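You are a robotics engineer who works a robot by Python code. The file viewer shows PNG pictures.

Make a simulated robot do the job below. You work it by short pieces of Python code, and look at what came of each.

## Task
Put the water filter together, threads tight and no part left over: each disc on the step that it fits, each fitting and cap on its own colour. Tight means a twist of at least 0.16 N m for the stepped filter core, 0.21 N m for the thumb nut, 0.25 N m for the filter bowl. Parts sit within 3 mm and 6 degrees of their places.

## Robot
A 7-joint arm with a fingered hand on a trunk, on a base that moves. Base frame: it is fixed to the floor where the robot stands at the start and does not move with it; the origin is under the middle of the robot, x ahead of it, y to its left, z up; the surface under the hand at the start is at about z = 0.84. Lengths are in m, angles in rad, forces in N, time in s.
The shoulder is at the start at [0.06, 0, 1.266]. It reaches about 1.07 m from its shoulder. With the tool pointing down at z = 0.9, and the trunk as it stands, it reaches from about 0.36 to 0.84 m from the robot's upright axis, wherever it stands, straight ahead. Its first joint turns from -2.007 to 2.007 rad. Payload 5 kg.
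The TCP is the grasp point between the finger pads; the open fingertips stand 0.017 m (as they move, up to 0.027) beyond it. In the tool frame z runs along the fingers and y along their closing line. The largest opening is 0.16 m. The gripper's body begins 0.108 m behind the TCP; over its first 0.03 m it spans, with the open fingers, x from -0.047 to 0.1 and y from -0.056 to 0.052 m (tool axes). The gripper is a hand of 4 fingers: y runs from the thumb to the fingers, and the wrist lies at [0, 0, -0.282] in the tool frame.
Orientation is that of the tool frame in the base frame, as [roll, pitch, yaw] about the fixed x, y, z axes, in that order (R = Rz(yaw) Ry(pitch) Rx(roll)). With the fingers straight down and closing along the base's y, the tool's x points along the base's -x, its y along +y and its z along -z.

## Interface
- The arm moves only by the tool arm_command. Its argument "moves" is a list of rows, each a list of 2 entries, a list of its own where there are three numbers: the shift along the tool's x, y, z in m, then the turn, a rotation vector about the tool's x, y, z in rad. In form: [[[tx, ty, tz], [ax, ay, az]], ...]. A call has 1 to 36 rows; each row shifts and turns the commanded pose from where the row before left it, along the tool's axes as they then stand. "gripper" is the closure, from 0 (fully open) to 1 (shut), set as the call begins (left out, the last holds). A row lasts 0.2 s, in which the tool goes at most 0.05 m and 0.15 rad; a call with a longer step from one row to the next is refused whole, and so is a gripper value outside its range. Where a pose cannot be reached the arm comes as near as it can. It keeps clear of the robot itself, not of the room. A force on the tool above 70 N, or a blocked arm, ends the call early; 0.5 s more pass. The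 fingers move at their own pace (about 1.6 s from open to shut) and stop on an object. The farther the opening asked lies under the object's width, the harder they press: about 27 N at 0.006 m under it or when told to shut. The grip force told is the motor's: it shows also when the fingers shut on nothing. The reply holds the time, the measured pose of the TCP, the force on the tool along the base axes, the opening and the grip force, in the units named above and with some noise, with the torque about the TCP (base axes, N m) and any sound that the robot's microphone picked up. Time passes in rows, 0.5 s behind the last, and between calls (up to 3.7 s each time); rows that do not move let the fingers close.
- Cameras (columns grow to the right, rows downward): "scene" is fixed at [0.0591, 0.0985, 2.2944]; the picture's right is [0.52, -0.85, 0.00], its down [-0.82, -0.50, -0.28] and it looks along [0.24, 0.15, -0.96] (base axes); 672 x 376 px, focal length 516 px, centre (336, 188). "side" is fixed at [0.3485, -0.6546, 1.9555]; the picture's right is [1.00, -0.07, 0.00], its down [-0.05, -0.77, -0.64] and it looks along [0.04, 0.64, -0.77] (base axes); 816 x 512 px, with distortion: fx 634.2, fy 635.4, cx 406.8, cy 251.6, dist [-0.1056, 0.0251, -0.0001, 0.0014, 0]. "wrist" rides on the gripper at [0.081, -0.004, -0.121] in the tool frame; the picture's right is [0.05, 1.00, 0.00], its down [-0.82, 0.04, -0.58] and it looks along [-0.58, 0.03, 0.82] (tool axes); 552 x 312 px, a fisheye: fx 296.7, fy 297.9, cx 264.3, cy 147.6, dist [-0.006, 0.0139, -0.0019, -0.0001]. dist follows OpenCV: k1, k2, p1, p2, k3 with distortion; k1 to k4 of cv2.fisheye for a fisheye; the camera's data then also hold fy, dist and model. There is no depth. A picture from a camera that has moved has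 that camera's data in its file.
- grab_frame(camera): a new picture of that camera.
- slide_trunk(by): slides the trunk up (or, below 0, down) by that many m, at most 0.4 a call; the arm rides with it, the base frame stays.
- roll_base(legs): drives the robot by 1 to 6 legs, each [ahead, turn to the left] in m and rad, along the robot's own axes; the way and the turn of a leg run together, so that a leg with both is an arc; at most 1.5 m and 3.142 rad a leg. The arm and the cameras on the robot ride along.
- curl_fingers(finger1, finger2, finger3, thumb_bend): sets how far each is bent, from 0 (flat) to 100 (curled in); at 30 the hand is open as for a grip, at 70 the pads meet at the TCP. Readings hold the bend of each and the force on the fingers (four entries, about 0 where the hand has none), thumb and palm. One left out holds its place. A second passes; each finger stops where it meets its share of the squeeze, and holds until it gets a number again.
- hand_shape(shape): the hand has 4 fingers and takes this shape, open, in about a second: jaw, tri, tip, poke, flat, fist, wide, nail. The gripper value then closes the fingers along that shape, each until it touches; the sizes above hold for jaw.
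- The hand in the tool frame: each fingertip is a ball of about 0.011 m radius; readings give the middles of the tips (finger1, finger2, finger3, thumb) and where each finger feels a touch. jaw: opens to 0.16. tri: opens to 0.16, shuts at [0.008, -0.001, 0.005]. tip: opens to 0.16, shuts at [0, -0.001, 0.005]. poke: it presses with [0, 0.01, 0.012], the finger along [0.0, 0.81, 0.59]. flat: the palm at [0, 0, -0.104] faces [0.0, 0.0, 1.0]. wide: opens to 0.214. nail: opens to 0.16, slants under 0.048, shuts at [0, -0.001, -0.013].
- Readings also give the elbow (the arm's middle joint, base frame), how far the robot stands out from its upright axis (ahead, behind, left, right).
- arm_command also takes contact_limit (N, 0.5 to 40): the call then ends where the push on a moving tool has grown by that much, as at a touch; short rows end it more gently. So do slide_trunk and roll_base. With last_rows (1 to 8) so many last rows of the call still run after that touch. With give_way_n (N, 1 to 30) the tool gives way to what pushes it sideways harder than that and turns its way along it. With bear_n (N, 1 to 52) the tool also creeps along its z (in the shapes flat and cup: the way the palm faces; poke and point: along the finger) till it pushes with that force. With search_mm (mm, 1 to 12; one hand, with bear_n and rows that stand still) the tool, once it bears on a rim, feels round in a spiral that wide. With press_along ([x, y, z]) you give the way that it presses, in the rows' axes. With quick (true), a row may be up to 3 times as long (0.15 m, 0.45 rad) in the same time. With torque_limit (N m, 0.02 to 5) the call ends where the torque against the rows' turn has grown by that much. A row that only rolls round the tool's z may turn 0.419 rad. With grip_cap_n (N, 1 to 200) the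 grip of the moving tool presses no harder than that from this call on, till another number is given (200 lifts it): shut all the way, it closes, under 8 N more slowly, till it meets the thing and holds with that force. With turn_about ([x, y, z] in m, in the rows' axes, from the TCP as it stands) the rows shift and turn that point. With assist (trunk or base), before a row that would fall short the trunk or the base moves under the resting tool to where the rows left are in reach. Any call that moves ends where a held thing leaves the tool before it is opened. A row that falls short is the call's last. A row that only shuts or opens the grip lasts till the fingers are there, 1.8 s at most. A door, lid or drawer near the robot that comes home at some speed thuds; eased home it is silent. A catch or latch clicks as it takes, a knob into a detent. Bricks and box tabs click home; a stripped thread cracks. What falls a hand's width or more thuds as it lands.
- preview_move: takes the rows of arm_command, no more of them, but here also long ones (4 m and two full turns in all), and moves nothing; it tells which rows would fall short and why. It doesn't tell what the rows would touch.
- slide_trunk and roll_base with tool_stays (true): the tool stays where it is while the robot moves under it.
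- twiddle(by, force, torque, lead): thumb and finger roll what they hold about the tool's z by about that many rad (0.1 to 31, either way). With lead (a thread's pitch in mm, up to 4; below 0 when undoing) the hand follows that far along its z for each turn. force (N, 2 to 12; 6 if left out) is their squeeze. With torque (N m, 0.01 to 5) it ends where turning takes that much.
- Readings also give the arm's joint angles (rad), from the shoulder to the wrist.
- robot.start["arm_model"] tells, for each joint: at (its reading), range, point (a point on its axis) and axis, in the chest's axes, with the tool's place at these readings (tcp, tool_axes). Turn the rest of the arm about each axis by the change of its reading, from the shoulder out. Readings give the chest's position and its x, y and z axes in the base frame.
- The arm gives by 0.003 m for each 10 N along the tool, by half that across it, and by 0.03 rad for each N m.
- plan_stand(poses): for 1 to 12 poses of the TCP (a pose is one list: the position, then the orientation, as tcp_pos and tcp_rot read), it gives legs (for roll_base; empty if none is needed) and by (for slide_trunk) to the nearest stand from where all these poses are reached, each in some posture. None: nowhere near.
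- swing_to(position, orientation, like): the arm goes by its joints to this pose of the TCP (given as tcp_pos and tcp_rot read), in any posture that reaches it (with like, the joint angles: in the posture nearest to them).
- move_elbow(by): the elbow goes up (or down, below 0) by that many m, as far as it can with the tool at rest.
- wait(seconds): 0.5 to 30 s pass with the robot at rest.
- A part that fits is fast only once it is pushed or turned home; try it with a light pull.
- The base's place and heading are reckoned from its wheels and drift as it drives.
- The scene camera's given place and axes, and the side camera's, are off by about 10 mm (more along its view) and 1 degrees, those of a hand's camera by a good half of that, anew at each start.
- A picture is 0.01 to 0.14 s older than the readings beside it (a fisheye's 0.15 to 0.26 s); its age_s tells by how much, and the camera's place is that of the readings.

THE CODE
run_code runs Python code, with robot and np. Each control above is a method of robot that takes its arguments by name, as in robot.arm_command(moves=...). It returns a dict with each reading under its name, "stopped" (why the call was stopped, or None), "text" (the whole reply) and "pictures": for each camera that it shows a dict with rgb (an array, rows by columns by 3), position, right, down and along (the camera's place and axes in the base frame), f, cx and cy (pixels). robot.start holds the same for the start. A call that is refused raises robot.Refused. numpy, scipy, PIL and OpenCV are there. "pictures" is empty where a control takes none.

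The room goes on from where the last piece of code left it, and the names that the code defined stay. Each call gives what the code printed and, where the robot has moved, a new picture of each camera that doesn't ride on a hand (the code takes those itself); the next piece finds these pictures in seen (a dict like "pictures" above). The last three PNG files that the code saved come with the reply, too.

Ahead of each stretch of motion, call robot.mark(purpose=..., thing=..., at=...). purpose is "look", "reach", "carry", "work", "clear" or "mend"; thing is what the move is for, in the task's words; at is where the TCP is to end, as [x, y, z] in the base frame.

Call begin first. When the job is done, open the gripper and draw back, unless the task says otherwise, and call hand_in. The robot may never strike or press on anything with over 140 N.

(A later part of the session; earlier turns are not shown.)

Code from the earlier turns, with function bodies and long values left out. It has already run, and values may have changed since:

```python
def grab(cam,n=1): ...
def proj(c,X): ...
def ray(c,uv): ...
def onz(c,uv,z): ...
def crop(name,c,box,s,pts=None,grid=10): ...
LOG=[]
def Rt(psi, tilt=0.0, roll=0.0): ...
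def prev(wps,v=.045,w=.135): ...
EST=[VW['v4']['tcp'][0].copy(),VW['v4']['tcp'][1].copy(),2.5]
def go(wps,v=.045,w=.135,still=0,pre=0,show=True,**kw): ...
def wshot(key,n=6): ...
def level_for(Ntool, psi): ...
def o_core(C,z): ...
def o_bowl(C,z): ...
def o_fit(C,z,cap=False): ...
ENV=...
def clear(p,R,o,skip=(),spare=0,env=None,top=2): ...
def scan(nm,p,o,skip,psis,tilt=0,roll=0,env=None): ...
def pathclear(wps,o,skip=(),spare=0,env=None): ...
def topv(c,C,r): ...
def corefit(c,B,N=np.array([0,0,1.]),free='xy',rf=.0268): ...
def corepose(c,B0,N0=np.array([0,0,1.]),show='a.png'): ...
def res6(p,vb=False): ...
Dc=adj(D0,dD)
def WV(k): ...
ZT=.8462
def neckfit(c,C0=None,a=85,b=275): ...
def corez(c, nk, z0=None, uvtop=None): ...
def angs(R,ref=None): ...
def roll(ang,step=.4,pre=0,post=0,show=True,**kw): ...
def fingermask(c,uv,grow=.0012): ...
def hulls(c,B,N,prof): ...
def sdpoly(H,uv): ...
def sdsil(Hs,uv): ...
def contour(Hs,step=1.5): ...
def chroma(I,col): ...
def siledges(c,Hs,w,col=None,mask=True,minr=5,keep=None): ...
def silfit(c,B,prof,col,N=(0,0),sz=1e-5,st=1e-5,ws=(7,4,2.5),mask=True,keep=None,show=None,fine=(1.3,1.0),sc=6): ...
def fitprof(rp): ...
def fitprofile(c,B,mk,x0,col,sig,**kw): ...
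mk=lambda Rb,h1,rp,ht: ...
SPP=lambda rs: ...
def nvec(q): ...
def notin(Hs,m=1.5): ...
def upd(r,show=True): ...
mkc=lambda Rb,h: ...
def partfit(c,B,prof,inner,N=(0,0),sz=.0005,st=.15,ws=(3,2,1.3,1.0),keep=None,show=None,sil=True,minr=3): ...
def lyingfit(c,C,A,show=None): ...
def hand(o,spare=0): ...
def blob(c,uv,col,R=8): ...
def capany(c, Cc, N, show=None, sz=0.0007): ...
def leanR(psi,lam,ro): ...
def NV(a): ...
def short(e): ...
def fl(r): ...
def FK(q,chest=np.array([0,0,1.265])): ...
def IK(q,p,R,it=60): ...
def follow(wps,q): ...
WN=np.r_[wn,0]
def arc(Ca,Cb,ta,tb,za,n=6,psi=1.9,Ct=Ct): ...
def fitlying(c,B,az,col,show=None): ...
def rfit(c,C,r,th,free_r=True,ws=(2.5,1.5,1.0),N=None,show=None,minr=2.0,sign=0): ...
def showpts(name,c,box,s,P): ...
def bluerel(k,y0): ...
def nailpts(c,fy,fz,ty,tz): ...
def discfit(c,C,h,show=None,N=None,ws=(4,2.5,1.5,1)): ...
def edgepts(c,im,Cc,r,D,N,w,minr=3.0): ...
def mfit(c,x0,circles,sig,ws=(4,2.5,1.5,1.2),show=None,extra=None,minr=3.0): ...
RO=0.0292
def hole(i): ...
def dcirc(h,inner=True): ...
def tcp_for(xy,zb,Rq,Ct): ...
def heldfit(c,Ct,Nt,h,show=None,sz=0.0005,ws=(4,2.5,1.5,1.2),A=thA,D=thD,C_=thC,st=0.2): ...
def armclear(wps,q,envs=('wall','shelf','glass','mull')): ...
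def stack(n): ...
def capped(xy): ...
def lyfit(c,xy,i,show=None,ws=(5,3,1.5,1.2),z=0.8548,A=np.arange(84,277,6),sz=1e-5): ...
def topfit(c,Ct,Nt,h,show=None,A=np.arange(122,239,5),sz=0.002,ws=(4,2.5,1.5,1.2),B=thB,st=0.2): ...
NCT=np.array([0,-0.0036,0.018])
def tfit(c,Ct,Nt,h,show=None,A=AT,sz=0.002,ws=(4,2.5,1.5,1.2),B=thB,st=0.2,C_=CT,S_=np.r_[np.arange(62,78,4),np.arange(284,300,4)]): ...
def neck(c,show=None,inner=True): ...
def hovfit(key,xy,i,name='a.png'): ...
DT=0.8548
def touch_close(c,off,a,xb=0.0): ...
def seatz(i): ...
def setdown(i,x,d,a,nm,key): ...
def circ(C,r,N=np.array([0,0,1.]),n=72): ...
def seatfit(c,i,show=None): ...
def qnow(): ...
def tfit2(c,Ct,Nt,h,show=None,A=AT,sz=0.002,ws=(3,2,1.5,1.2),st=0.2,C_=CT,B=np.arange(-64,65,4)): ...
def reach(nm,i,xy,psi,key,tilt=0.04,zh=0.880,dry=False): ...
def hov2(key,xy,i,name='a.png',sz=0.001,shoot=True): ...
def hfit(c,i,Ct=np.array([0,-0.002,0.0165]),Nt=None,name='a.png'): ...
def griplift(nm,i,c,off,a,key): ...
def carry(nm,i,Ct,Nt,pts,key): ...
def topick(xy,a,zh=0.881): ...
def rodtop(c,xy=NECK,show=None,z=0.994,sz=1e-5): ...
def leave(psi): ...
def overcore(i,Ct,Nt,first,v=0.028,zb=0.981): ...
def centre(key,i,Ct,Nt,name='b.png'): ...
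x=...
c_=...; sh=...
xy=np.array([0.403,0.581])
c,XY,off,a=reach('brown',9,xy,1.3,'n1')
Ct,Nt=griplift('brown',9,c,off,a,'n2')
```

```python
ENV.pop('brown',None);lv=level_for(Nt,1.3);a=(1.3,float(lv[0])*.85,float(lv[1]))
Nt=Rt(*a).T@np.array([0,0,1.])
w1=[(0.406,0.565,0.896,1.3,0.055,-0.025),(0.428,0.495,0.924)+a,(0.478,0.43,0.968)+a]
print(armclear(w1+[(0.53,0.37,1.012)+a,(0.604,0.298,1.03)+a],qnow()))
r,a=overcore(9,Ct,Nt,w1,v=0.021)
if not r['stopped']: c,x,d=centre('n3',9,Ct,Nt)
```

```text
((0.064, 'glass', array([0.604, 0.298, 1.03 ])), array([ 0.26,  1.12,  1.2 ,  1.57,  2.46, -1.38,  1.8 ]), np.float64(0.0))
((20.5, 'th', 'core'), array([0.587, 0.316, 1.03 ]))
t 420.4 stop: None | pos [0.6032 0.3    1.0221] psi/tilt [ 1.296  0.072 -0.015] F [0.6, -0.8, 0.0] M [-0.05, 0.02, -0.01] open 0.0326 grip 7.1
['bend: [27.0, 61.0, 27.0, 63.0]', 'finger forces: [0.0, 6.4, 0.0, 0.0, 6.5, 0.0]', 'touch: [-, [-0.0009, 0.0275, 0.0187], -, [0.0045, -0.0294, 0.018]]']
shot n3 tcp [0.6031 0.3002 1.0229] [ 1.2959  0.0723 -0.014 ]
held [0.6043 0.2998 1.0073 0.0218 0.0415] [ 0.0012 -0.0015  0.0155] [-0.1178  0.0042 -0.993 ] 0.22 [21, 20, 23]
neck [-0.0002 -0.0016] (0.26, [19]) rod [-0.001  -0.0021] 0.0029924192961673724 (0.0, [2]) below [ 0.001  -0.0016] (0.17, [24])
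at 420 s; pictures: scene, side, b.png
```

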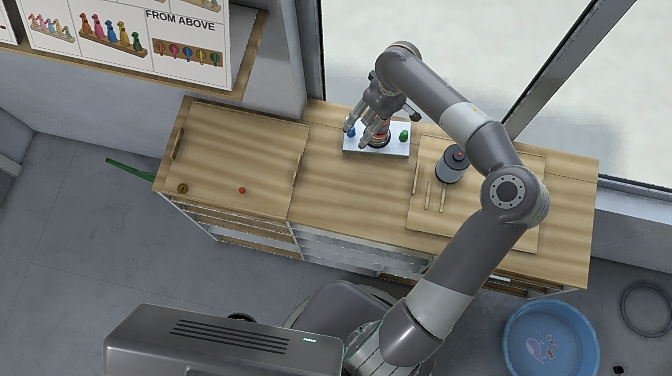

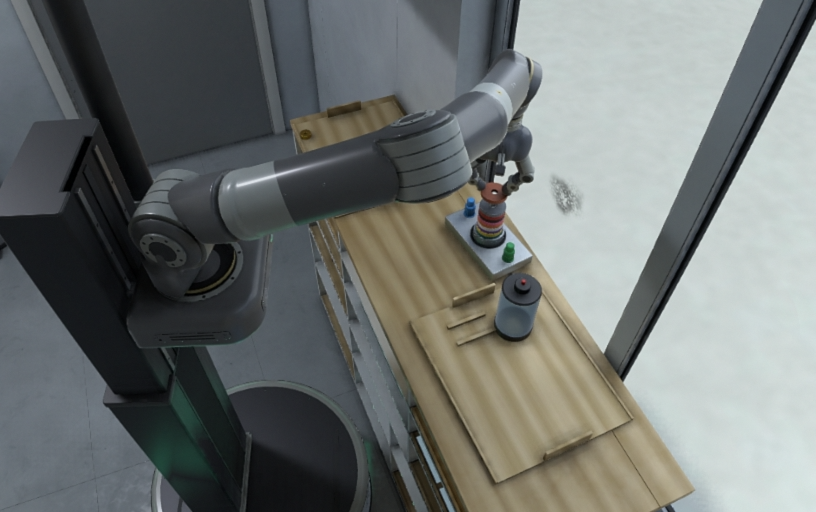

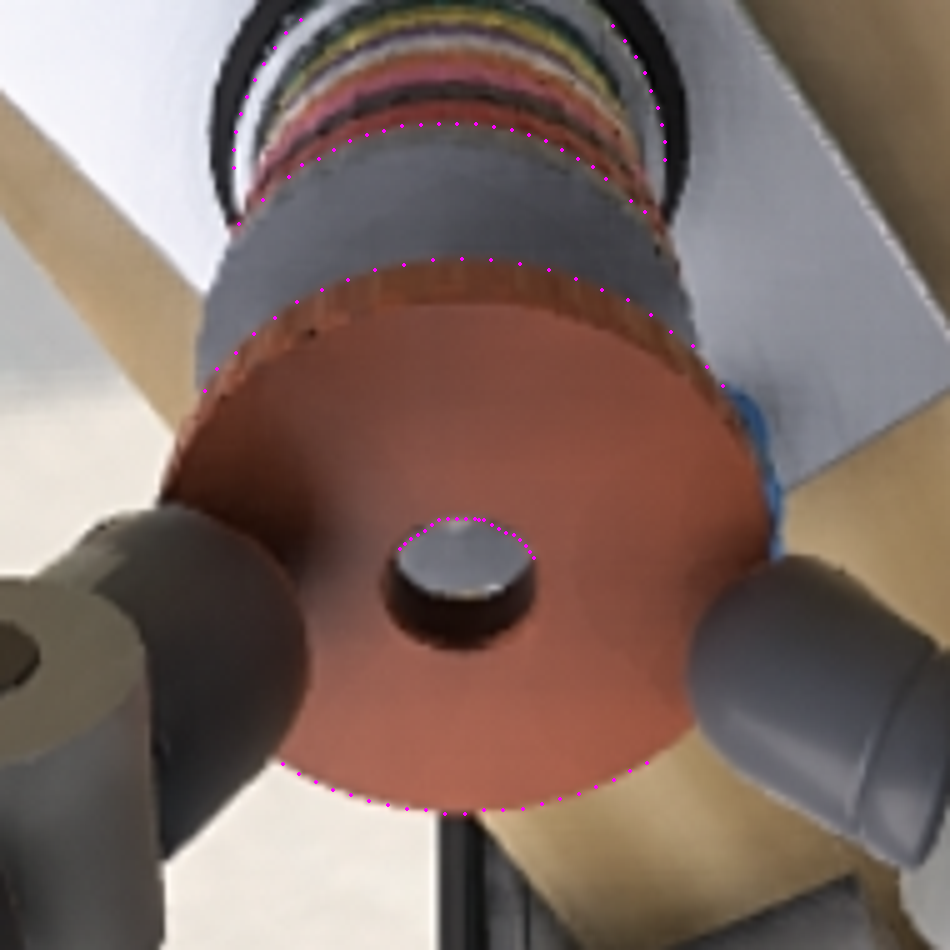

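```python
p,R=c['tcp'];Ct=R.T@(x[:3]-p);Nt=R.T@NV(x[3:5]);lv=level_for(Nt,1.3);a=(1.3,float(lv[0])-0.006,float(lv[1]));print(a)
tx=x[:2]+np.array([0.0005,-0.0013]);Rq=Rt(*a)
r=go([tuple(tcp_for(tx,0.9965,Rq,Ct))+a,tuple(tcp_for(tx,0.983,Rq,Ct))+a],v=0.004,w=0.03);fl(r)
c,x,d=centre('n4',9,Ct,Nt)
```

```text
(1.3, 0.11212376263054692, -0.004227615703423099)
t 421.9 stop: None | pos [0.6034 0.2977 1.0079] psi/tilt [ 1.304  0.12  -0.003] F [-0.2, 0.1, -0.8] M [0.04, -0.01, -0.01] open 0.0326 grip 7.4
['bend: [27.0, 61.0, 27.0, 63.0]', 'finger forces: [0.0, 6.6, 0.0, 0.0, 6.6, 0.0]', 'touch: [-, [-0.0007, 0.0281, 0.0173], -, [0.0047, -0.0299, 0.018]]']
shot n4 tcp [0.6029 0.2983 1.0074] [ 1.3039  0.1201 -0.0029]
held [ 0.6047  0.2984  0.9918  0.0022 -0.0044] [ 0.0013 -0.0017  0.0156] [-0.1162 -0.0004 -0.9932] 0.12 [20, 21, 21]
neck [-0.0005 -0.0006] (0.2, [18]) rod [-0.     -0.0008] 0.0030940733257129502 (0.12, [24]) below [ 0.0005 -0.0011] (0.13, [25])
at 422 s; pictures: scene, side, b.png
```

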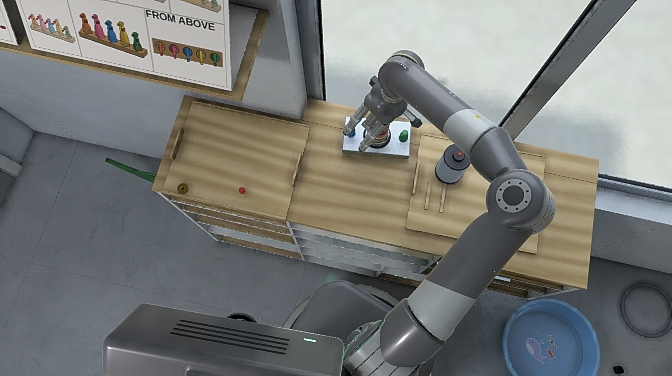

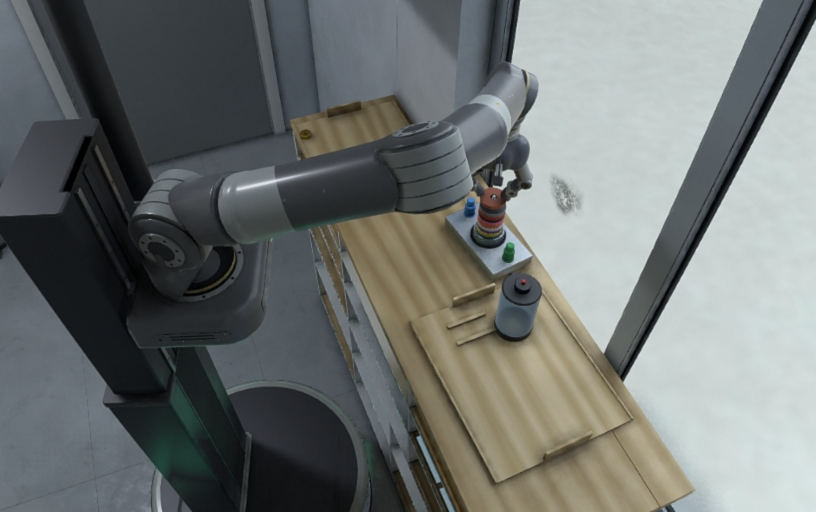

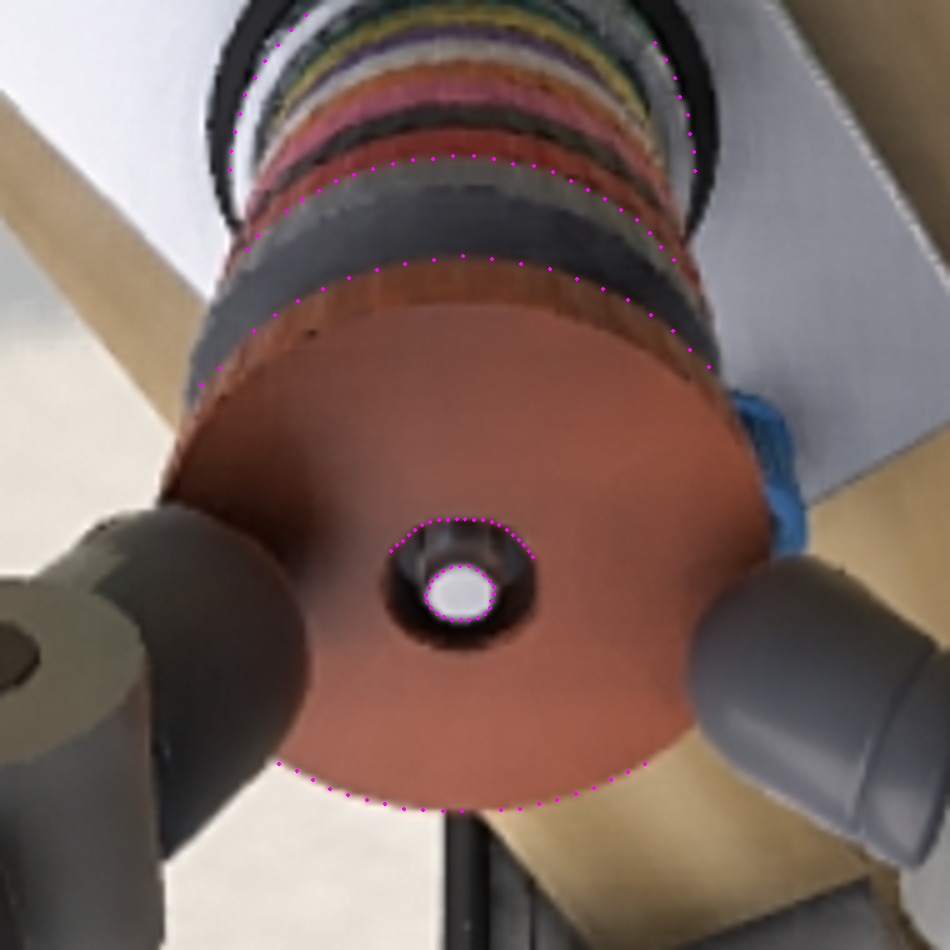

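```python
a=tuple(float(v) for v in angs(EST[1]))
r=setdown(9,x,np.array([0.0,-0.0008]),a,'brown','n5');print(LOG[-1]['elbow'],LOG[-1]['joint angles'])
crop('b.png',WV('g1'),(310,0,410,80),10)
crop('c.png',WV('o2'),(310,160,390,230),12)
```

```text
t 422.9 stop: None | pos [0.6044 0.2976 0.9949] psi/tilt [ 1.304  0.12  -0.003] F [-0.6, -0.8, -0.3] M [-0.01, -0.01, -0.03] open 0.0326 grip 7.7
['bend: [27.0, 61.0, 27.0, 63.0]', 'finger forces: [0.0, 6.6, 0.0, 0.0, 6.7, 0.0]', 'touch: [-, [-0.0004, 0.0278, 0.0181], -, [0.0039, -0.0305, 0.0179]]']
t 424.8 stop: None | pos [0.6026 0.2974 1.0141] psi/tilt [ 1.304  0.12  -0.001] F [-0.3, 1.0, -0.4] M [-0.02, 0.01, 0.0] open 0.0399 grip 0.0
shot n5 tcp [0.6027 0.2973 1.0139] [ 1.3042  0.1202 -0.0015]
('dz 0.0009 tilt [0.01  0.002]', (0.21, [26, 25]), array([0.6049, 0.2988]))
[0.414, -0.0643, 1.4195] [0.284, 1.145, 1.192, 1.614, 2.389, -1.283, 1.78]
at 425 s; pictures: scene, side, a.png, b.png, c.png
```

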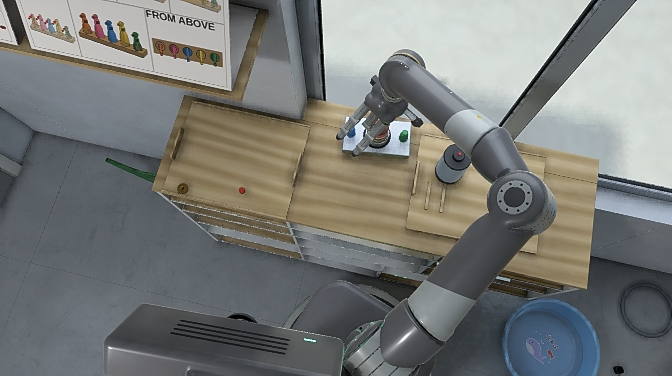

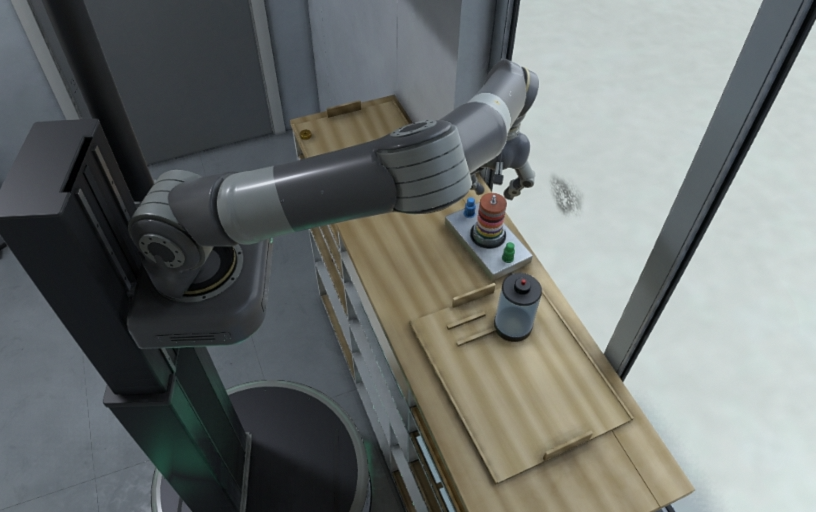

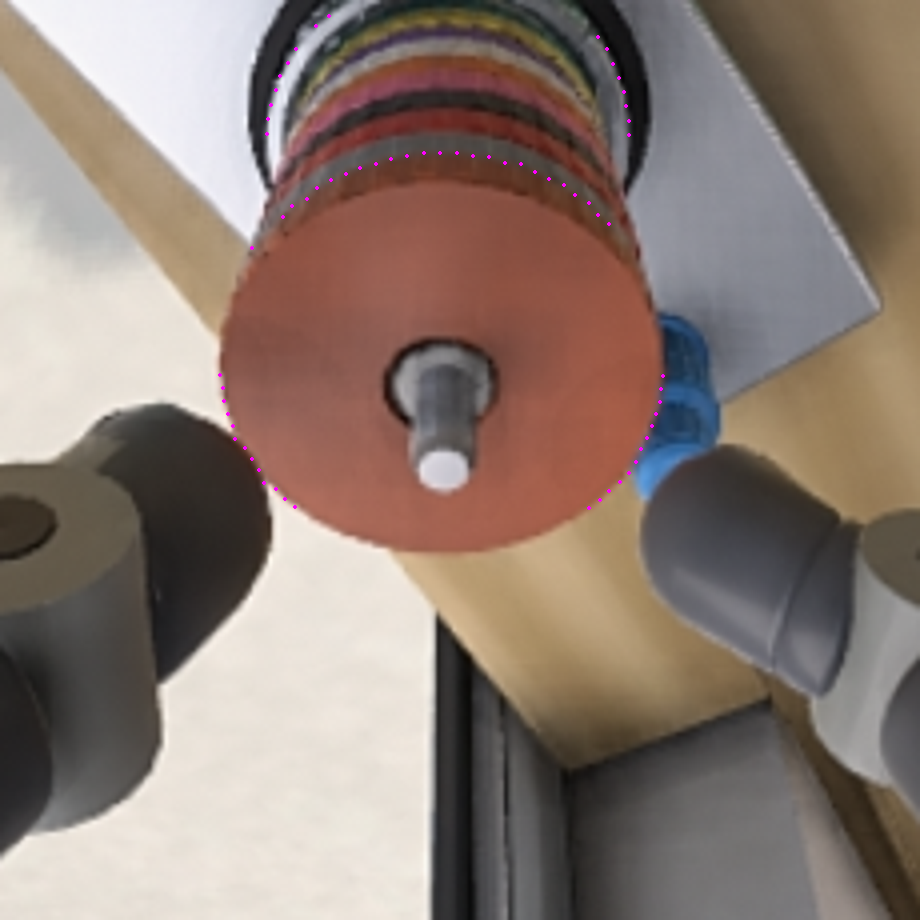

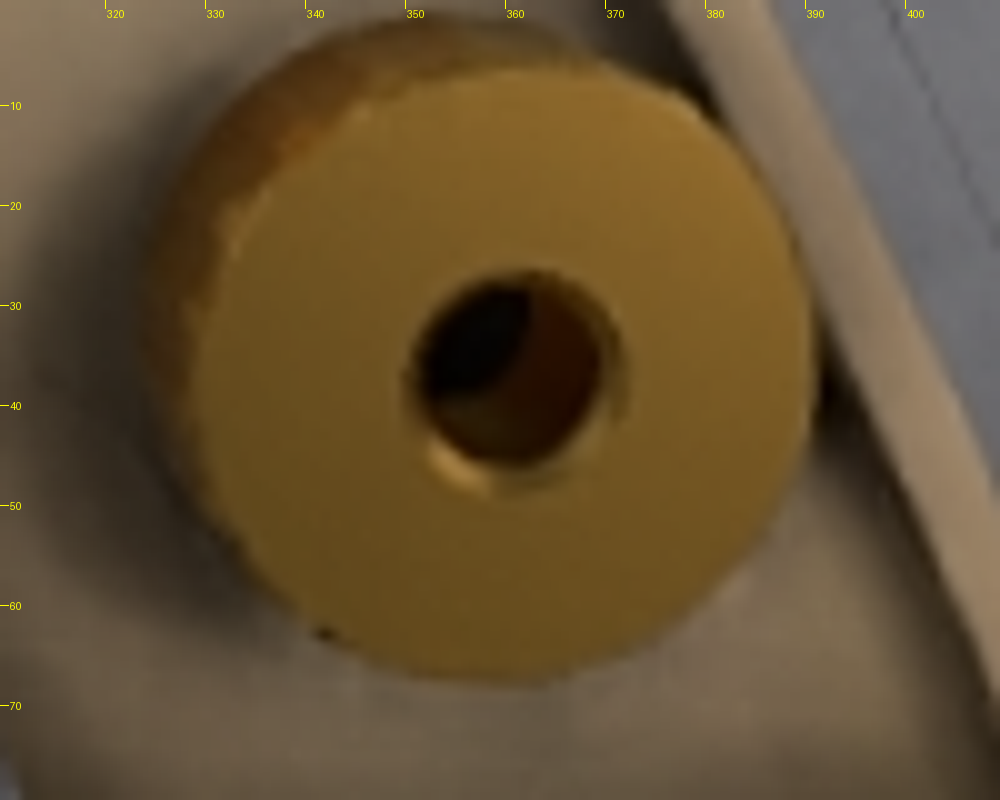

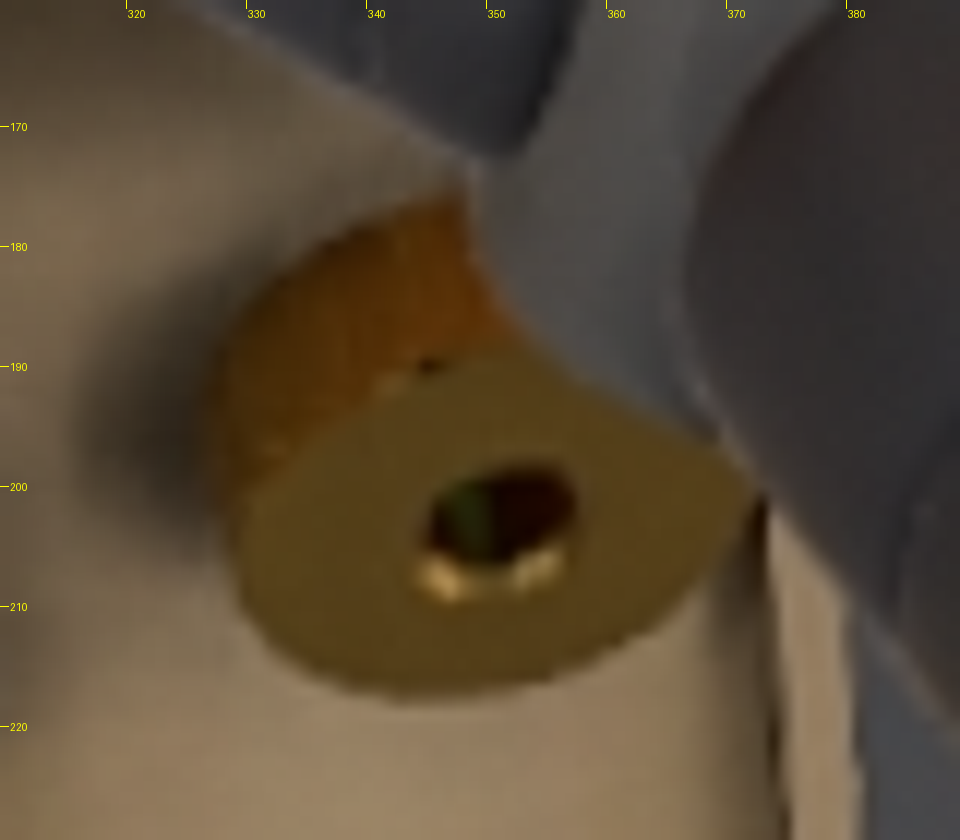

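```python
for k,bt,tp in (('g1',np.arange(-60,50,6),np.r_[np.arange(100,261,6)]),('g2',np.arange(-60,50,6),np.arange(100,261,6)),('o2',np.arange(-70,10,6),np.arange(130,250,6))):
    c_=WV(k);sh=[]
    x=mfit(c_,[0.1682,0.7017,0.861,0,0,0.016,0.0148],lambda x:[(0,x[5],tp),(ZT-x[2],x[5],bt)],[.01,.01,.005,1e-4,1e-4,.003,.001],ws=(5,3,2,1.2),show=sh);print(k,x)
    if k=='g2': showpts('a.png',c_,(310,0,410,80),10,np.vstack(sh))
    if k=='o2': showpts('b.png',c_,(310,160,390,230),12,np.vstack(sh))
```

```text
g1 (array([0.173 , 0.6947, 0.8884, 0.    , 0.    , 0.0092, 0.0148]), 0.3, [12, 13])
g2 (array([ 0.1663,  0.7021,  0.8566, -0.    ,  0.    ,  0.0176,  0.0148]), 0.25, [11, 11])
o2 (array([ 0.1665,  0.7039,  0.8566, -0.    ,  0.    ,  0.0161,  0.0148]), 0.1, [18, 5])
at 425 s; pictures: a.png, b.png
```

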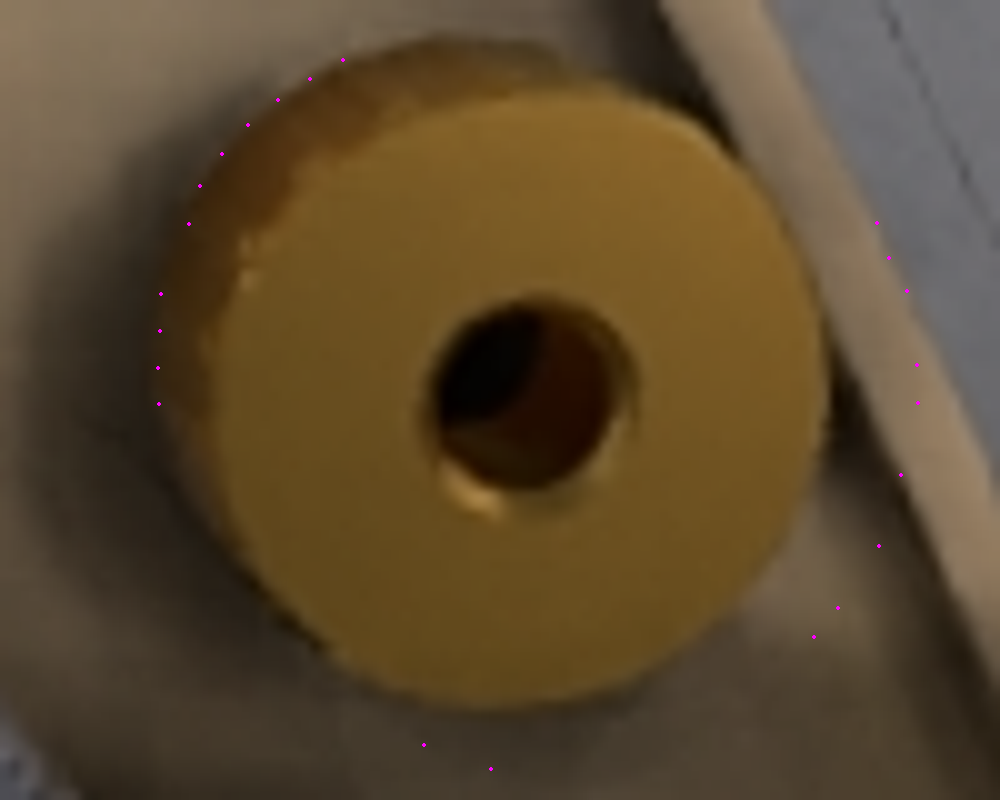

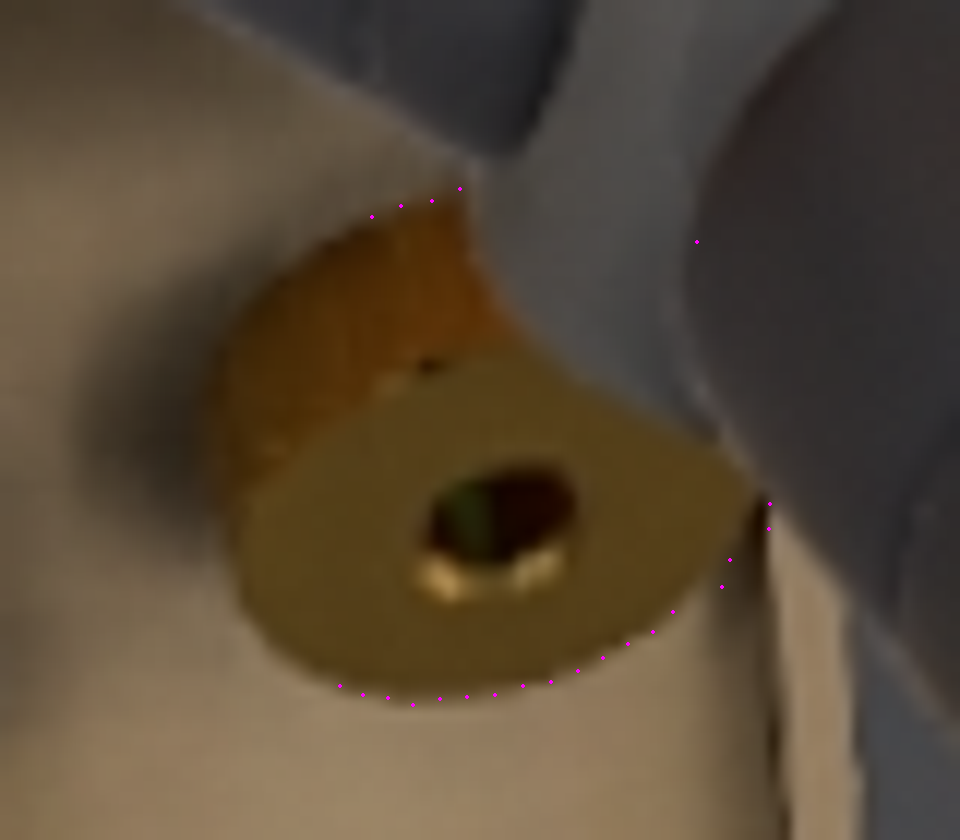

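```python
def tri2(obs):
    A=np.zeros((3,3));b=np.zeros(3)
    for c_,uv in obs:
        d=np.ravel(ray(c_,np.array(uv,float)));d=d[-3:]/np.linalg.norm(d[-3:]);M=np.eye(3)-np.outer(d,d);A+=M;b+=M@np.array(c_['position'])
    return np.linalg.solve(A,b)
T=tri2([(WV('g2'),(362.2,40.0)),(WV('o2'),(350.9,203.7)),(WV('g1'),(360.4,37.4))]);print(T)
for k,bt,tp in (('g1',np.arange(-60,50,6),np.r_[np.arange(100,261,6)]),('g2',np.arange(-60,50,6),np.arange(100,261,6)),('o2',np.arange(-70,10,6),np.arange(130,250,6))):
    c_=WV(k);sh=[];uv={'g1':(360.4,37.4),'g2':(362.2,40.0),'o2':(350.9,203.7)}[k];T0=np.ravel(onz(c_,np.array(uv),T[2]))
    x=mfit(c_,[T0[0],T0[1],T[2],0,0,0.0148],lambda x:[(0,x[5],tp),(ZT-x[2],x[5],bt)],[.002,.002,.003,1e-4,1e-4,.003],ws=(2.5,2,1.2),show=sh);print(k,x)
    if k=='g2': showpts('a.png',c_,(310,0,410,80),10,np.vstack(sh))
    if k=='o2': showpts('b.png',c_,(310,160,390,230),12,np.vstack(sh))
```

```text
[0.1705 0.6975 0.863 ]
g1 (array([ 0.1705,  0.6975,  0.8615, -0.    , -0.    ,  0.015 ]), 0.17, [25, 7])
g2 (array([ 0.1703,  0.6977,  0.8631, -0.    , -0.    ,  0.0148]), 0.17, [27, 4])
o2 (array([ 0.1681,  0.7002,  0.859 , -0.    , -0.    ,  0.0167]), 0.18, [18, 6])
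at 425 s; pictures: a.png, b.png
```

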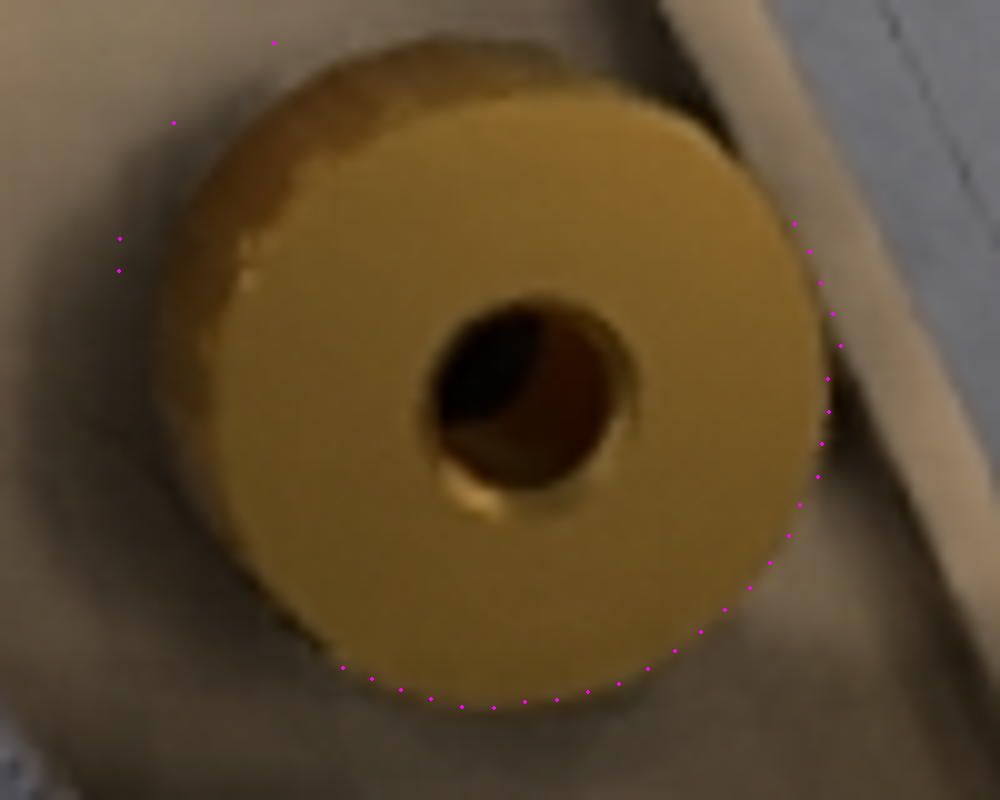

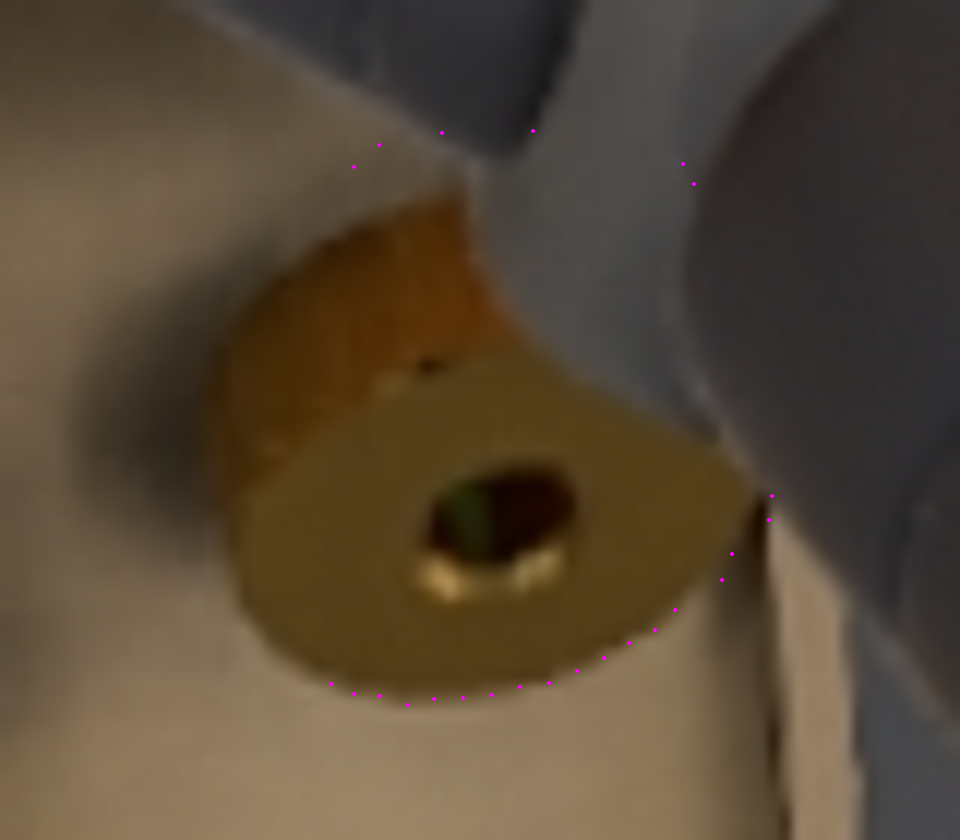

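```python
for k,bt,tp in (('g1',np.arange(-60,50,6),np.r_[np.arange(100,261,6)]),('g2',np.arange(-60,50,6),np.arange(100,261,6)),('o2',np.arange(-70,10,6),np.arange(130,250,6))):
    c_=WV(k);sh=[];uv={'g1':(360.4,37.4),'g2':(362.2,40.0),'o2':(350.9,203.7)}[k];T0=np.ravel(onz(c_,np.array(uv),0.8625))
    x=mfit(c_,[T0[0],T0[1],0.8625,0,0,0.0149,0.011],lambda x:[(0,x[5],tp),(-x[6],x[5],bt)],[.001,.001,1e-5,1e-4,1e-4,.003,.004],ws=(2.,1.5,1.2),show=sh);print(k,x)
    if k=='g2': showpts('a.png',c_,(310,0,410,80),10,np.vstack(sh))
    if k=='o2': showpts('b.png',c_,(310,160,390,230),12,np.vstack(sh))
c_=WV('g2')
for uv in ((378,2),(383.5,12),(394,34),(402,50)):
    for z in (0.8462,0.850,0.853):
        P=np.ravel(onz(c_,np.array(uv,float),z));print(uv,z,round(float(WN[:2]@P[:2]),4),end=' | ')
    print()
for uv in ((388,2),(398,23),(408,45)):
    for z in (0.8462,0.850,0.853):
        P=np.ravel(onz(c_,np.array(uv,float),z));print(uv,z,round(float(WN[:2]@P[:2]),4),end=' | ')
    print()
print('nut n',WN[:2]@np.array([0.1704,0.6976]))
s=grab('side',10);S=dict(Dc,rgb=s['rgb']);uv=np.ravel(proj(S,np.array([[0.1704,0.6976,0.855]])));u,v=int(uv[0]),int(uv[1]);crop('c.png',S,(u-20,v-18,u+25,v+18),22)
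```

```text
g1 (array([ 0.1708,  0.6972,  0.8625, -0.    , -0.    ,  0.0148,  0.009 ]), 0.2, [24, 13])
g2 (array([ 0.17  ,  0.6982,  0.8625, -0.    , -0.    ,  0.0147,  0.0095]), 0.19, [26, 17])
o2 (array([ 0.1698,  0.6973,  0.8625, -0.    , -0.    ,  0.0152,  0.0102]), 0.09, [19, 6])
(378, 2) 0.8462 0.3698 | (378, 2) 0.85 0.3707 | (378, 2) 0.853 0.3715 | 
(383.5, 12) 0.8462 0.3697 | (383.5, 12) 0.85 0.3707 | (383.5, 12) 0.853 0.3714 | 
(394, 34) 0.8462 0.3701 | (394, 34) 0.85 0.371 | (394, 34) 0.853 0.3718 | 
(402, 50) 0.8462 0.3699 | (402, 50) 0.85 0.3709 | (402, 50) 0.853 0.3716 | 
(388, 2) 0.8462 0.3652 | (388, 2) 0.85 0.3662 | (388, 2) 0.853 0.3671 | 
(398, 23) 0.8462 0.3655 | (398, 23) 0.85 0.3665 | (398, 23) 0.853 0.3674 | 
(408, 45) 0.8462 0.3657 | (408, 45) 0.85 0.3667 | (408, 45) 0.853 0.3676 | 
nut n 0.38858143295177444
at 425 s; pictures: a.png, b.png, c.png
```

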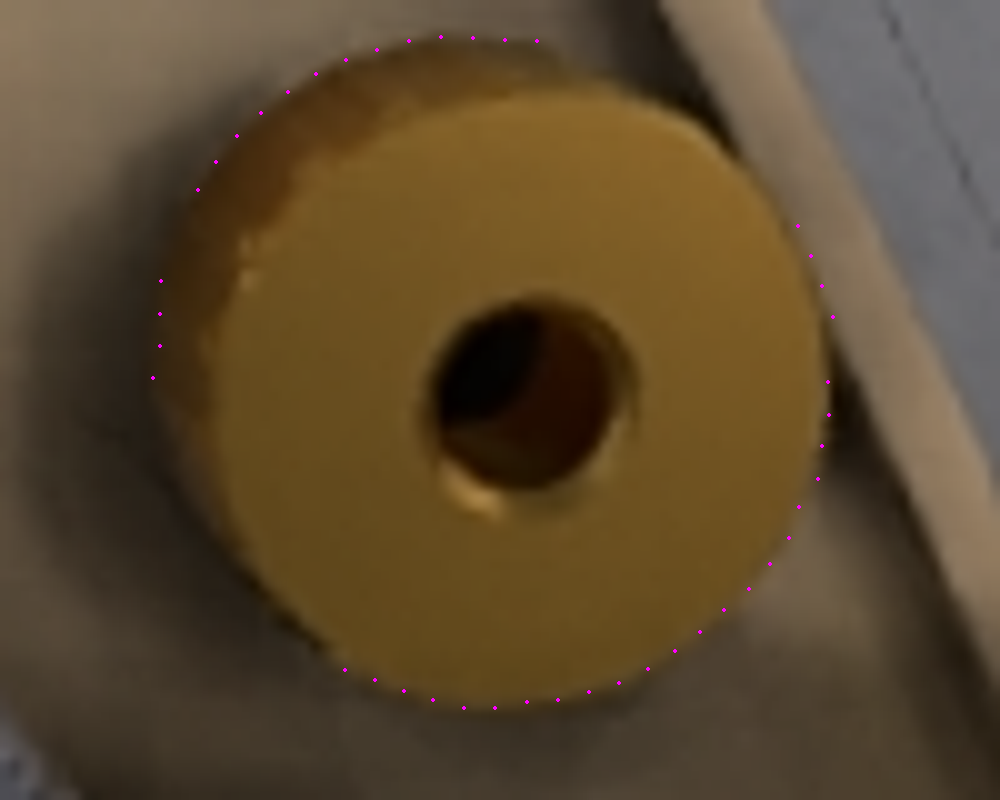

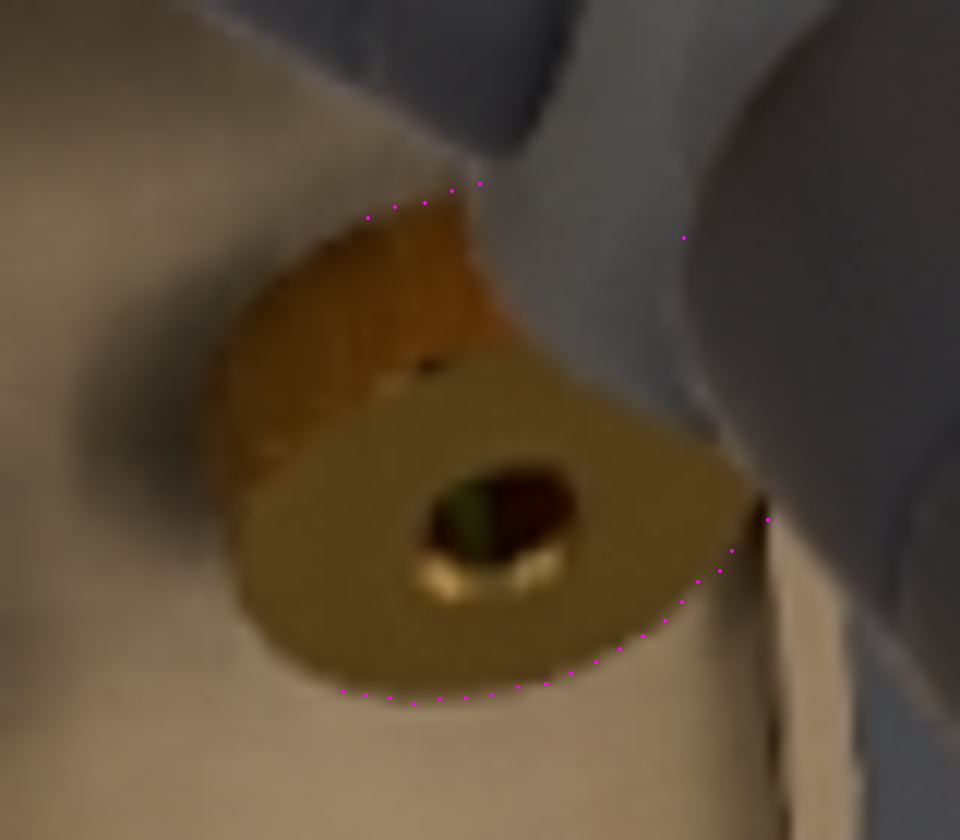

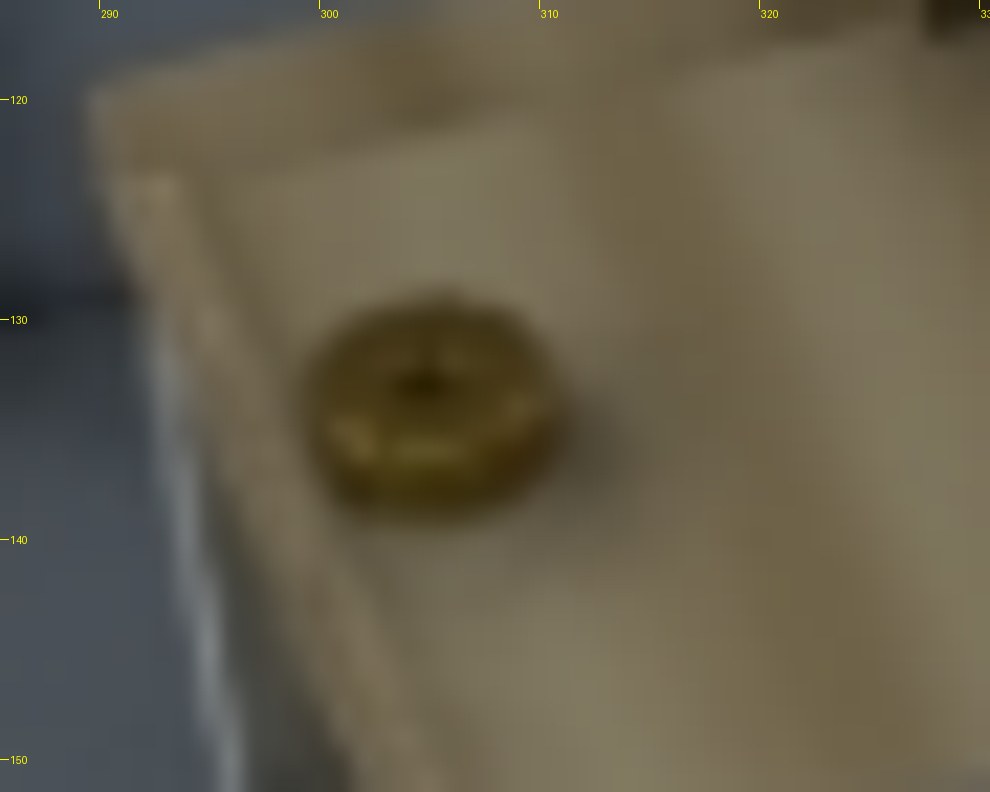

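```python
NUT=np.array([0.1704,0.6976]);NZ=0.8623
ENV['nut']=(lambda P:(lambda dr,dz:np.where((dr>0)|(dz>0),np.hypot(np.maximum(dr,0),np.maximum(dz,0)),np.maximum(dr,dz)))(np.hypot(P[:,0]-NUT[0],P[:,1]-NUT[1])-0.015,P[:,2]-NZ))
print([ (j['range']) for j in robot.start['arm_model']['joints']] if 'joints' in robot.start['arm_model'] else robot.start['arm_model'])
a=(3.40,0.0,-0.02);P=np.r_[NUT,0.8595]-Rt(*a)@np.array([0,-0.0012,0.005]);print(P)
wps=[(0.600,0.318,1.020,1.33,0.09,-.01),(0.555,0.365,1.012,1.55,0.05,-.02),(0.45,0.44,0.975,2.05,0.03,-.02),(0.31,0.56,0.935,2.8,0.01,-.02),(P[0]+0.02,P[1]-0.02,0.912,3.33,0,-.02),(P[0]+0.002,P[1]-0.002,0.894)+a,(P[0],P[1],0.883)+a]
print(pathclear(wps,0.040,('floor',)));print(armclear(wps,qnow()));prev(wps+[(P[0],P[1],0.864)+a],.045,.14)
t0=[r_ for r_ in LOG if abs(r_['tcp_pos'][0]-0.605)<.004 and abs(r_['tcp_pos'][1]-0.2986)<.004 and r_['clock']<150]
for r_ in t0: print(r_['clock'],r_['tcp_pos'],round(r_['tcp_rot'][2],2),r_['opening'],r_['grasp_force'],r_['contact_force'],r_['moment'][2],(r_['stopped'] or '')[:30])
```

```text
{'at': [-0.52028, 0.42795, 0.33109, 1.9258, -0.43895, 0.9533, -0.87179], 'range': [[-1.95477, 1.95477], [-0.31416, 2.70526], [-2.56563, 2.56563], [0.03491, 2.56563], [-2.86234, 2.86234], [-2.86234, 2.86234], [-3.00197, 3.00197]], 'point': [[0.06, -0.0002, -0.0999], [0.06, -0.0002, 0.0001], [0.1017, 0.0237, 0.1057], [0.2224, 0.1076, 0.3366], [0.297, 0.1997, 0.2788], [0.4102, 0.3585, 0.0959], [0.4102, 0.3585, 0.0259]], 'axis': [[0.0, 0.0002, -1.0], [-0.4971, 0.8677, 0.0001], [0.3601, 0.2062, 0.9098], [-0.7268, 0.6735, 0.135], [0.4233, 0.5939, -0.6842], [-0.5571, 0.663, -0.5001], [0.0001, 0.0002, -1.0]], 'slides': [False, False, False, False, False, False, False], 'tcp': [0.4102, 0.3585, -0.1858], 'tool_axes':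 [[-1.0, 0.0, -0.0001], [0.0, 1.0, 0.0002], [0.0001, 0.0002, -1.0]]}
[0.1707 0.6965 0.8645]
((10.9, 'th', 'nut'), array([0.171, 0.697, 0.883]))
((0.061, 'shelf', array([0.29 , 0.579, 0.931])), array([-0.9 ,  1.61,  1.35,  1.03,  2.15, -1.66,  0.6 ]), np.float64(0.0))
18 every row is in reach
35.8 [0.6015, 0.3015, 0.9626] -1.85 0.0211 9.2 [0.4, -0.6, -0.7] -0.02 
37.9 [0.6038, 0.2993, 0.9526] -1.85 0.0211 9.1 [0.0, -1.9, -1.7] -0.04 stopped in row 8: the force on
39.4 [0.6039, 0.2993, 0.9526] -1.85 0.0205 4.6 [0.3, -1.6, 1.4] 0.0 
60.0 [0.6043, 0.2982, 0.9468] -0.28 0.0331 0.1 [-0.3, -0.2, 0.2] 0.01 
62.1 [0.6054, 0.2994, 0.9445] -1.98 0.021 12.7 [-0.8, 2.0, 1.1] 0.06 
64.7 [0.6049, 0.2992, 0.9447] -0.3 0.0308 0.0 [0.0, 0.1, 0.5] 0.01 
67.6 [0.6051, 0.2989, 0.9446] -1.98 0.0204 11.1 [0.4, 1.5, -3.1] 0.03 
70.1 [0.6046, 0.2992, 0.9475] -0.29 0.0317 0.0 [-0.4, -0.3, 0.0] -0.01 
72.7 [0.6047, 0.2989, 0.9478] -1.98 0.0214 15.4 [0.9, 1.2, -0.6] 0.07 
75.7 [0.6051, 0.2981, 0.9461] -0.3 0.0328 0.1 [-0.1, 0.7, 0.0] 0.01 
78.2 [0.6044, 0.2992, 0.946] -1.98 0.0216 17.2 [0.0, 2.4, -0.8] 0.06 
80.5 [0.6051, 0.2978, 0.9463] -0.29 0.0314 0.0 [0.0, -0.6, 0.0] 0.0 
82.8 [0.6061, 0.299, 0.947] -1.98 0.0207 12.8 [2.2, 2.3, 0.7] 0.04 
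85.3 [0.604, 0.2978, 0.9474] -0.29 0.0313 0.0 [-0.4, -0.4, 0.3] -0.04 
87.6 [0.6042, 0.2995, 0.9479] -1.98 0.0201 8.4 [-0.4, 2.0, 0.1] 0.06 
90.1 [0.6042, 0.2981, 0.9462] -0.29 0.0306 0.0 [-0.3, 0.7, 0.0] 0.02 
92.8 [0.6044, 0.2976, 0.9459] -1.9 0.0206 16.2 [-1.6, 1.2, 0.7] 0.03 
94.9 [0.6047, 0.298, 0.9462] -0.29 0.033 0.1 [-0.1, 0.5, 0.2] 0.0 
97.5 [0.6037, 0.2954, 0.9485] -1.89 0.0207 16.1 [-0.3, -2.0, 3.4] 0.15 
99.1 [0.6032, 0.2963, 0.9485] -2.01 0.0203 26.6 [-0.7, -2.2, 0.3] 0.23 stopped in row 5: the torque g
100.6 [0.6035, 0.2968, 0.9481] -2.02 0.0398 0.1 [0.5, 0.0, 0.0] -0.02
at 425 s; pictures: scene, side
```

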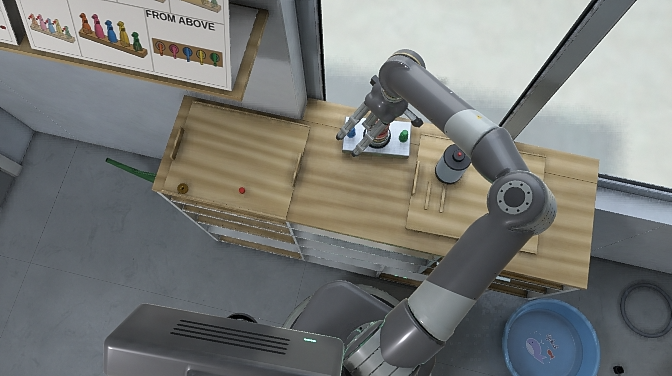

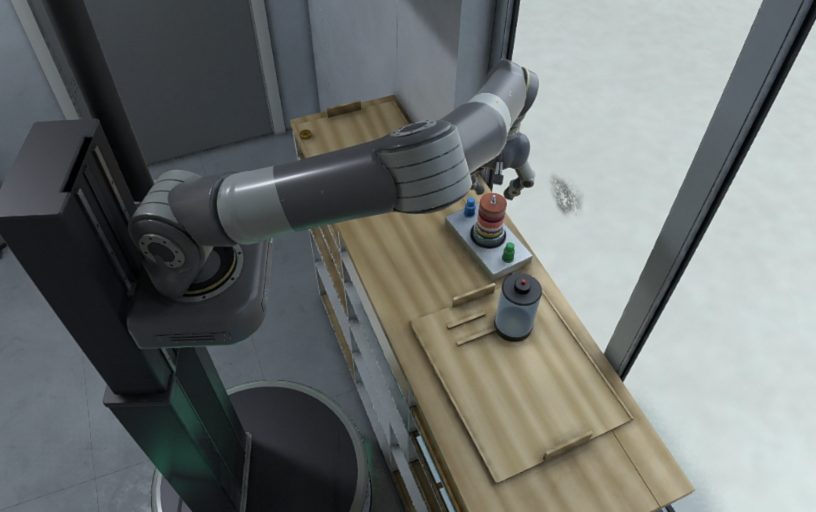

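```python
robot.mark(purpose='reach',thing='thumb nut',at=[float(P[0]),float(P[1]),0.865])
r=go(wps,v=0.045,w=0.14,still=1);fl(r)
c=wshot('t1',4);crop('a.png',c,(170,30,370,200),5)
```

```text
t 428.6 stop: None | pos [0.1697 0.696  0.88  ] psi/tilt [-2.88   0.003 -0.028] F [0.1, 0.3, -0.4] M [-0.01, -0.04, -0.01] open 0.0399 grip 0.1
['bend: [1.0, 60.0, 1.0, 60.0]', 'finger forces: [0.0, 0.0, 0.1, 0.0, 0.0, 0.1]']
shot t1 tcp [0.1701 0.6963 0.8802] [-2.88    0.0034 -0.0279]
at 429 s; pictures: scene, side, a.png
```

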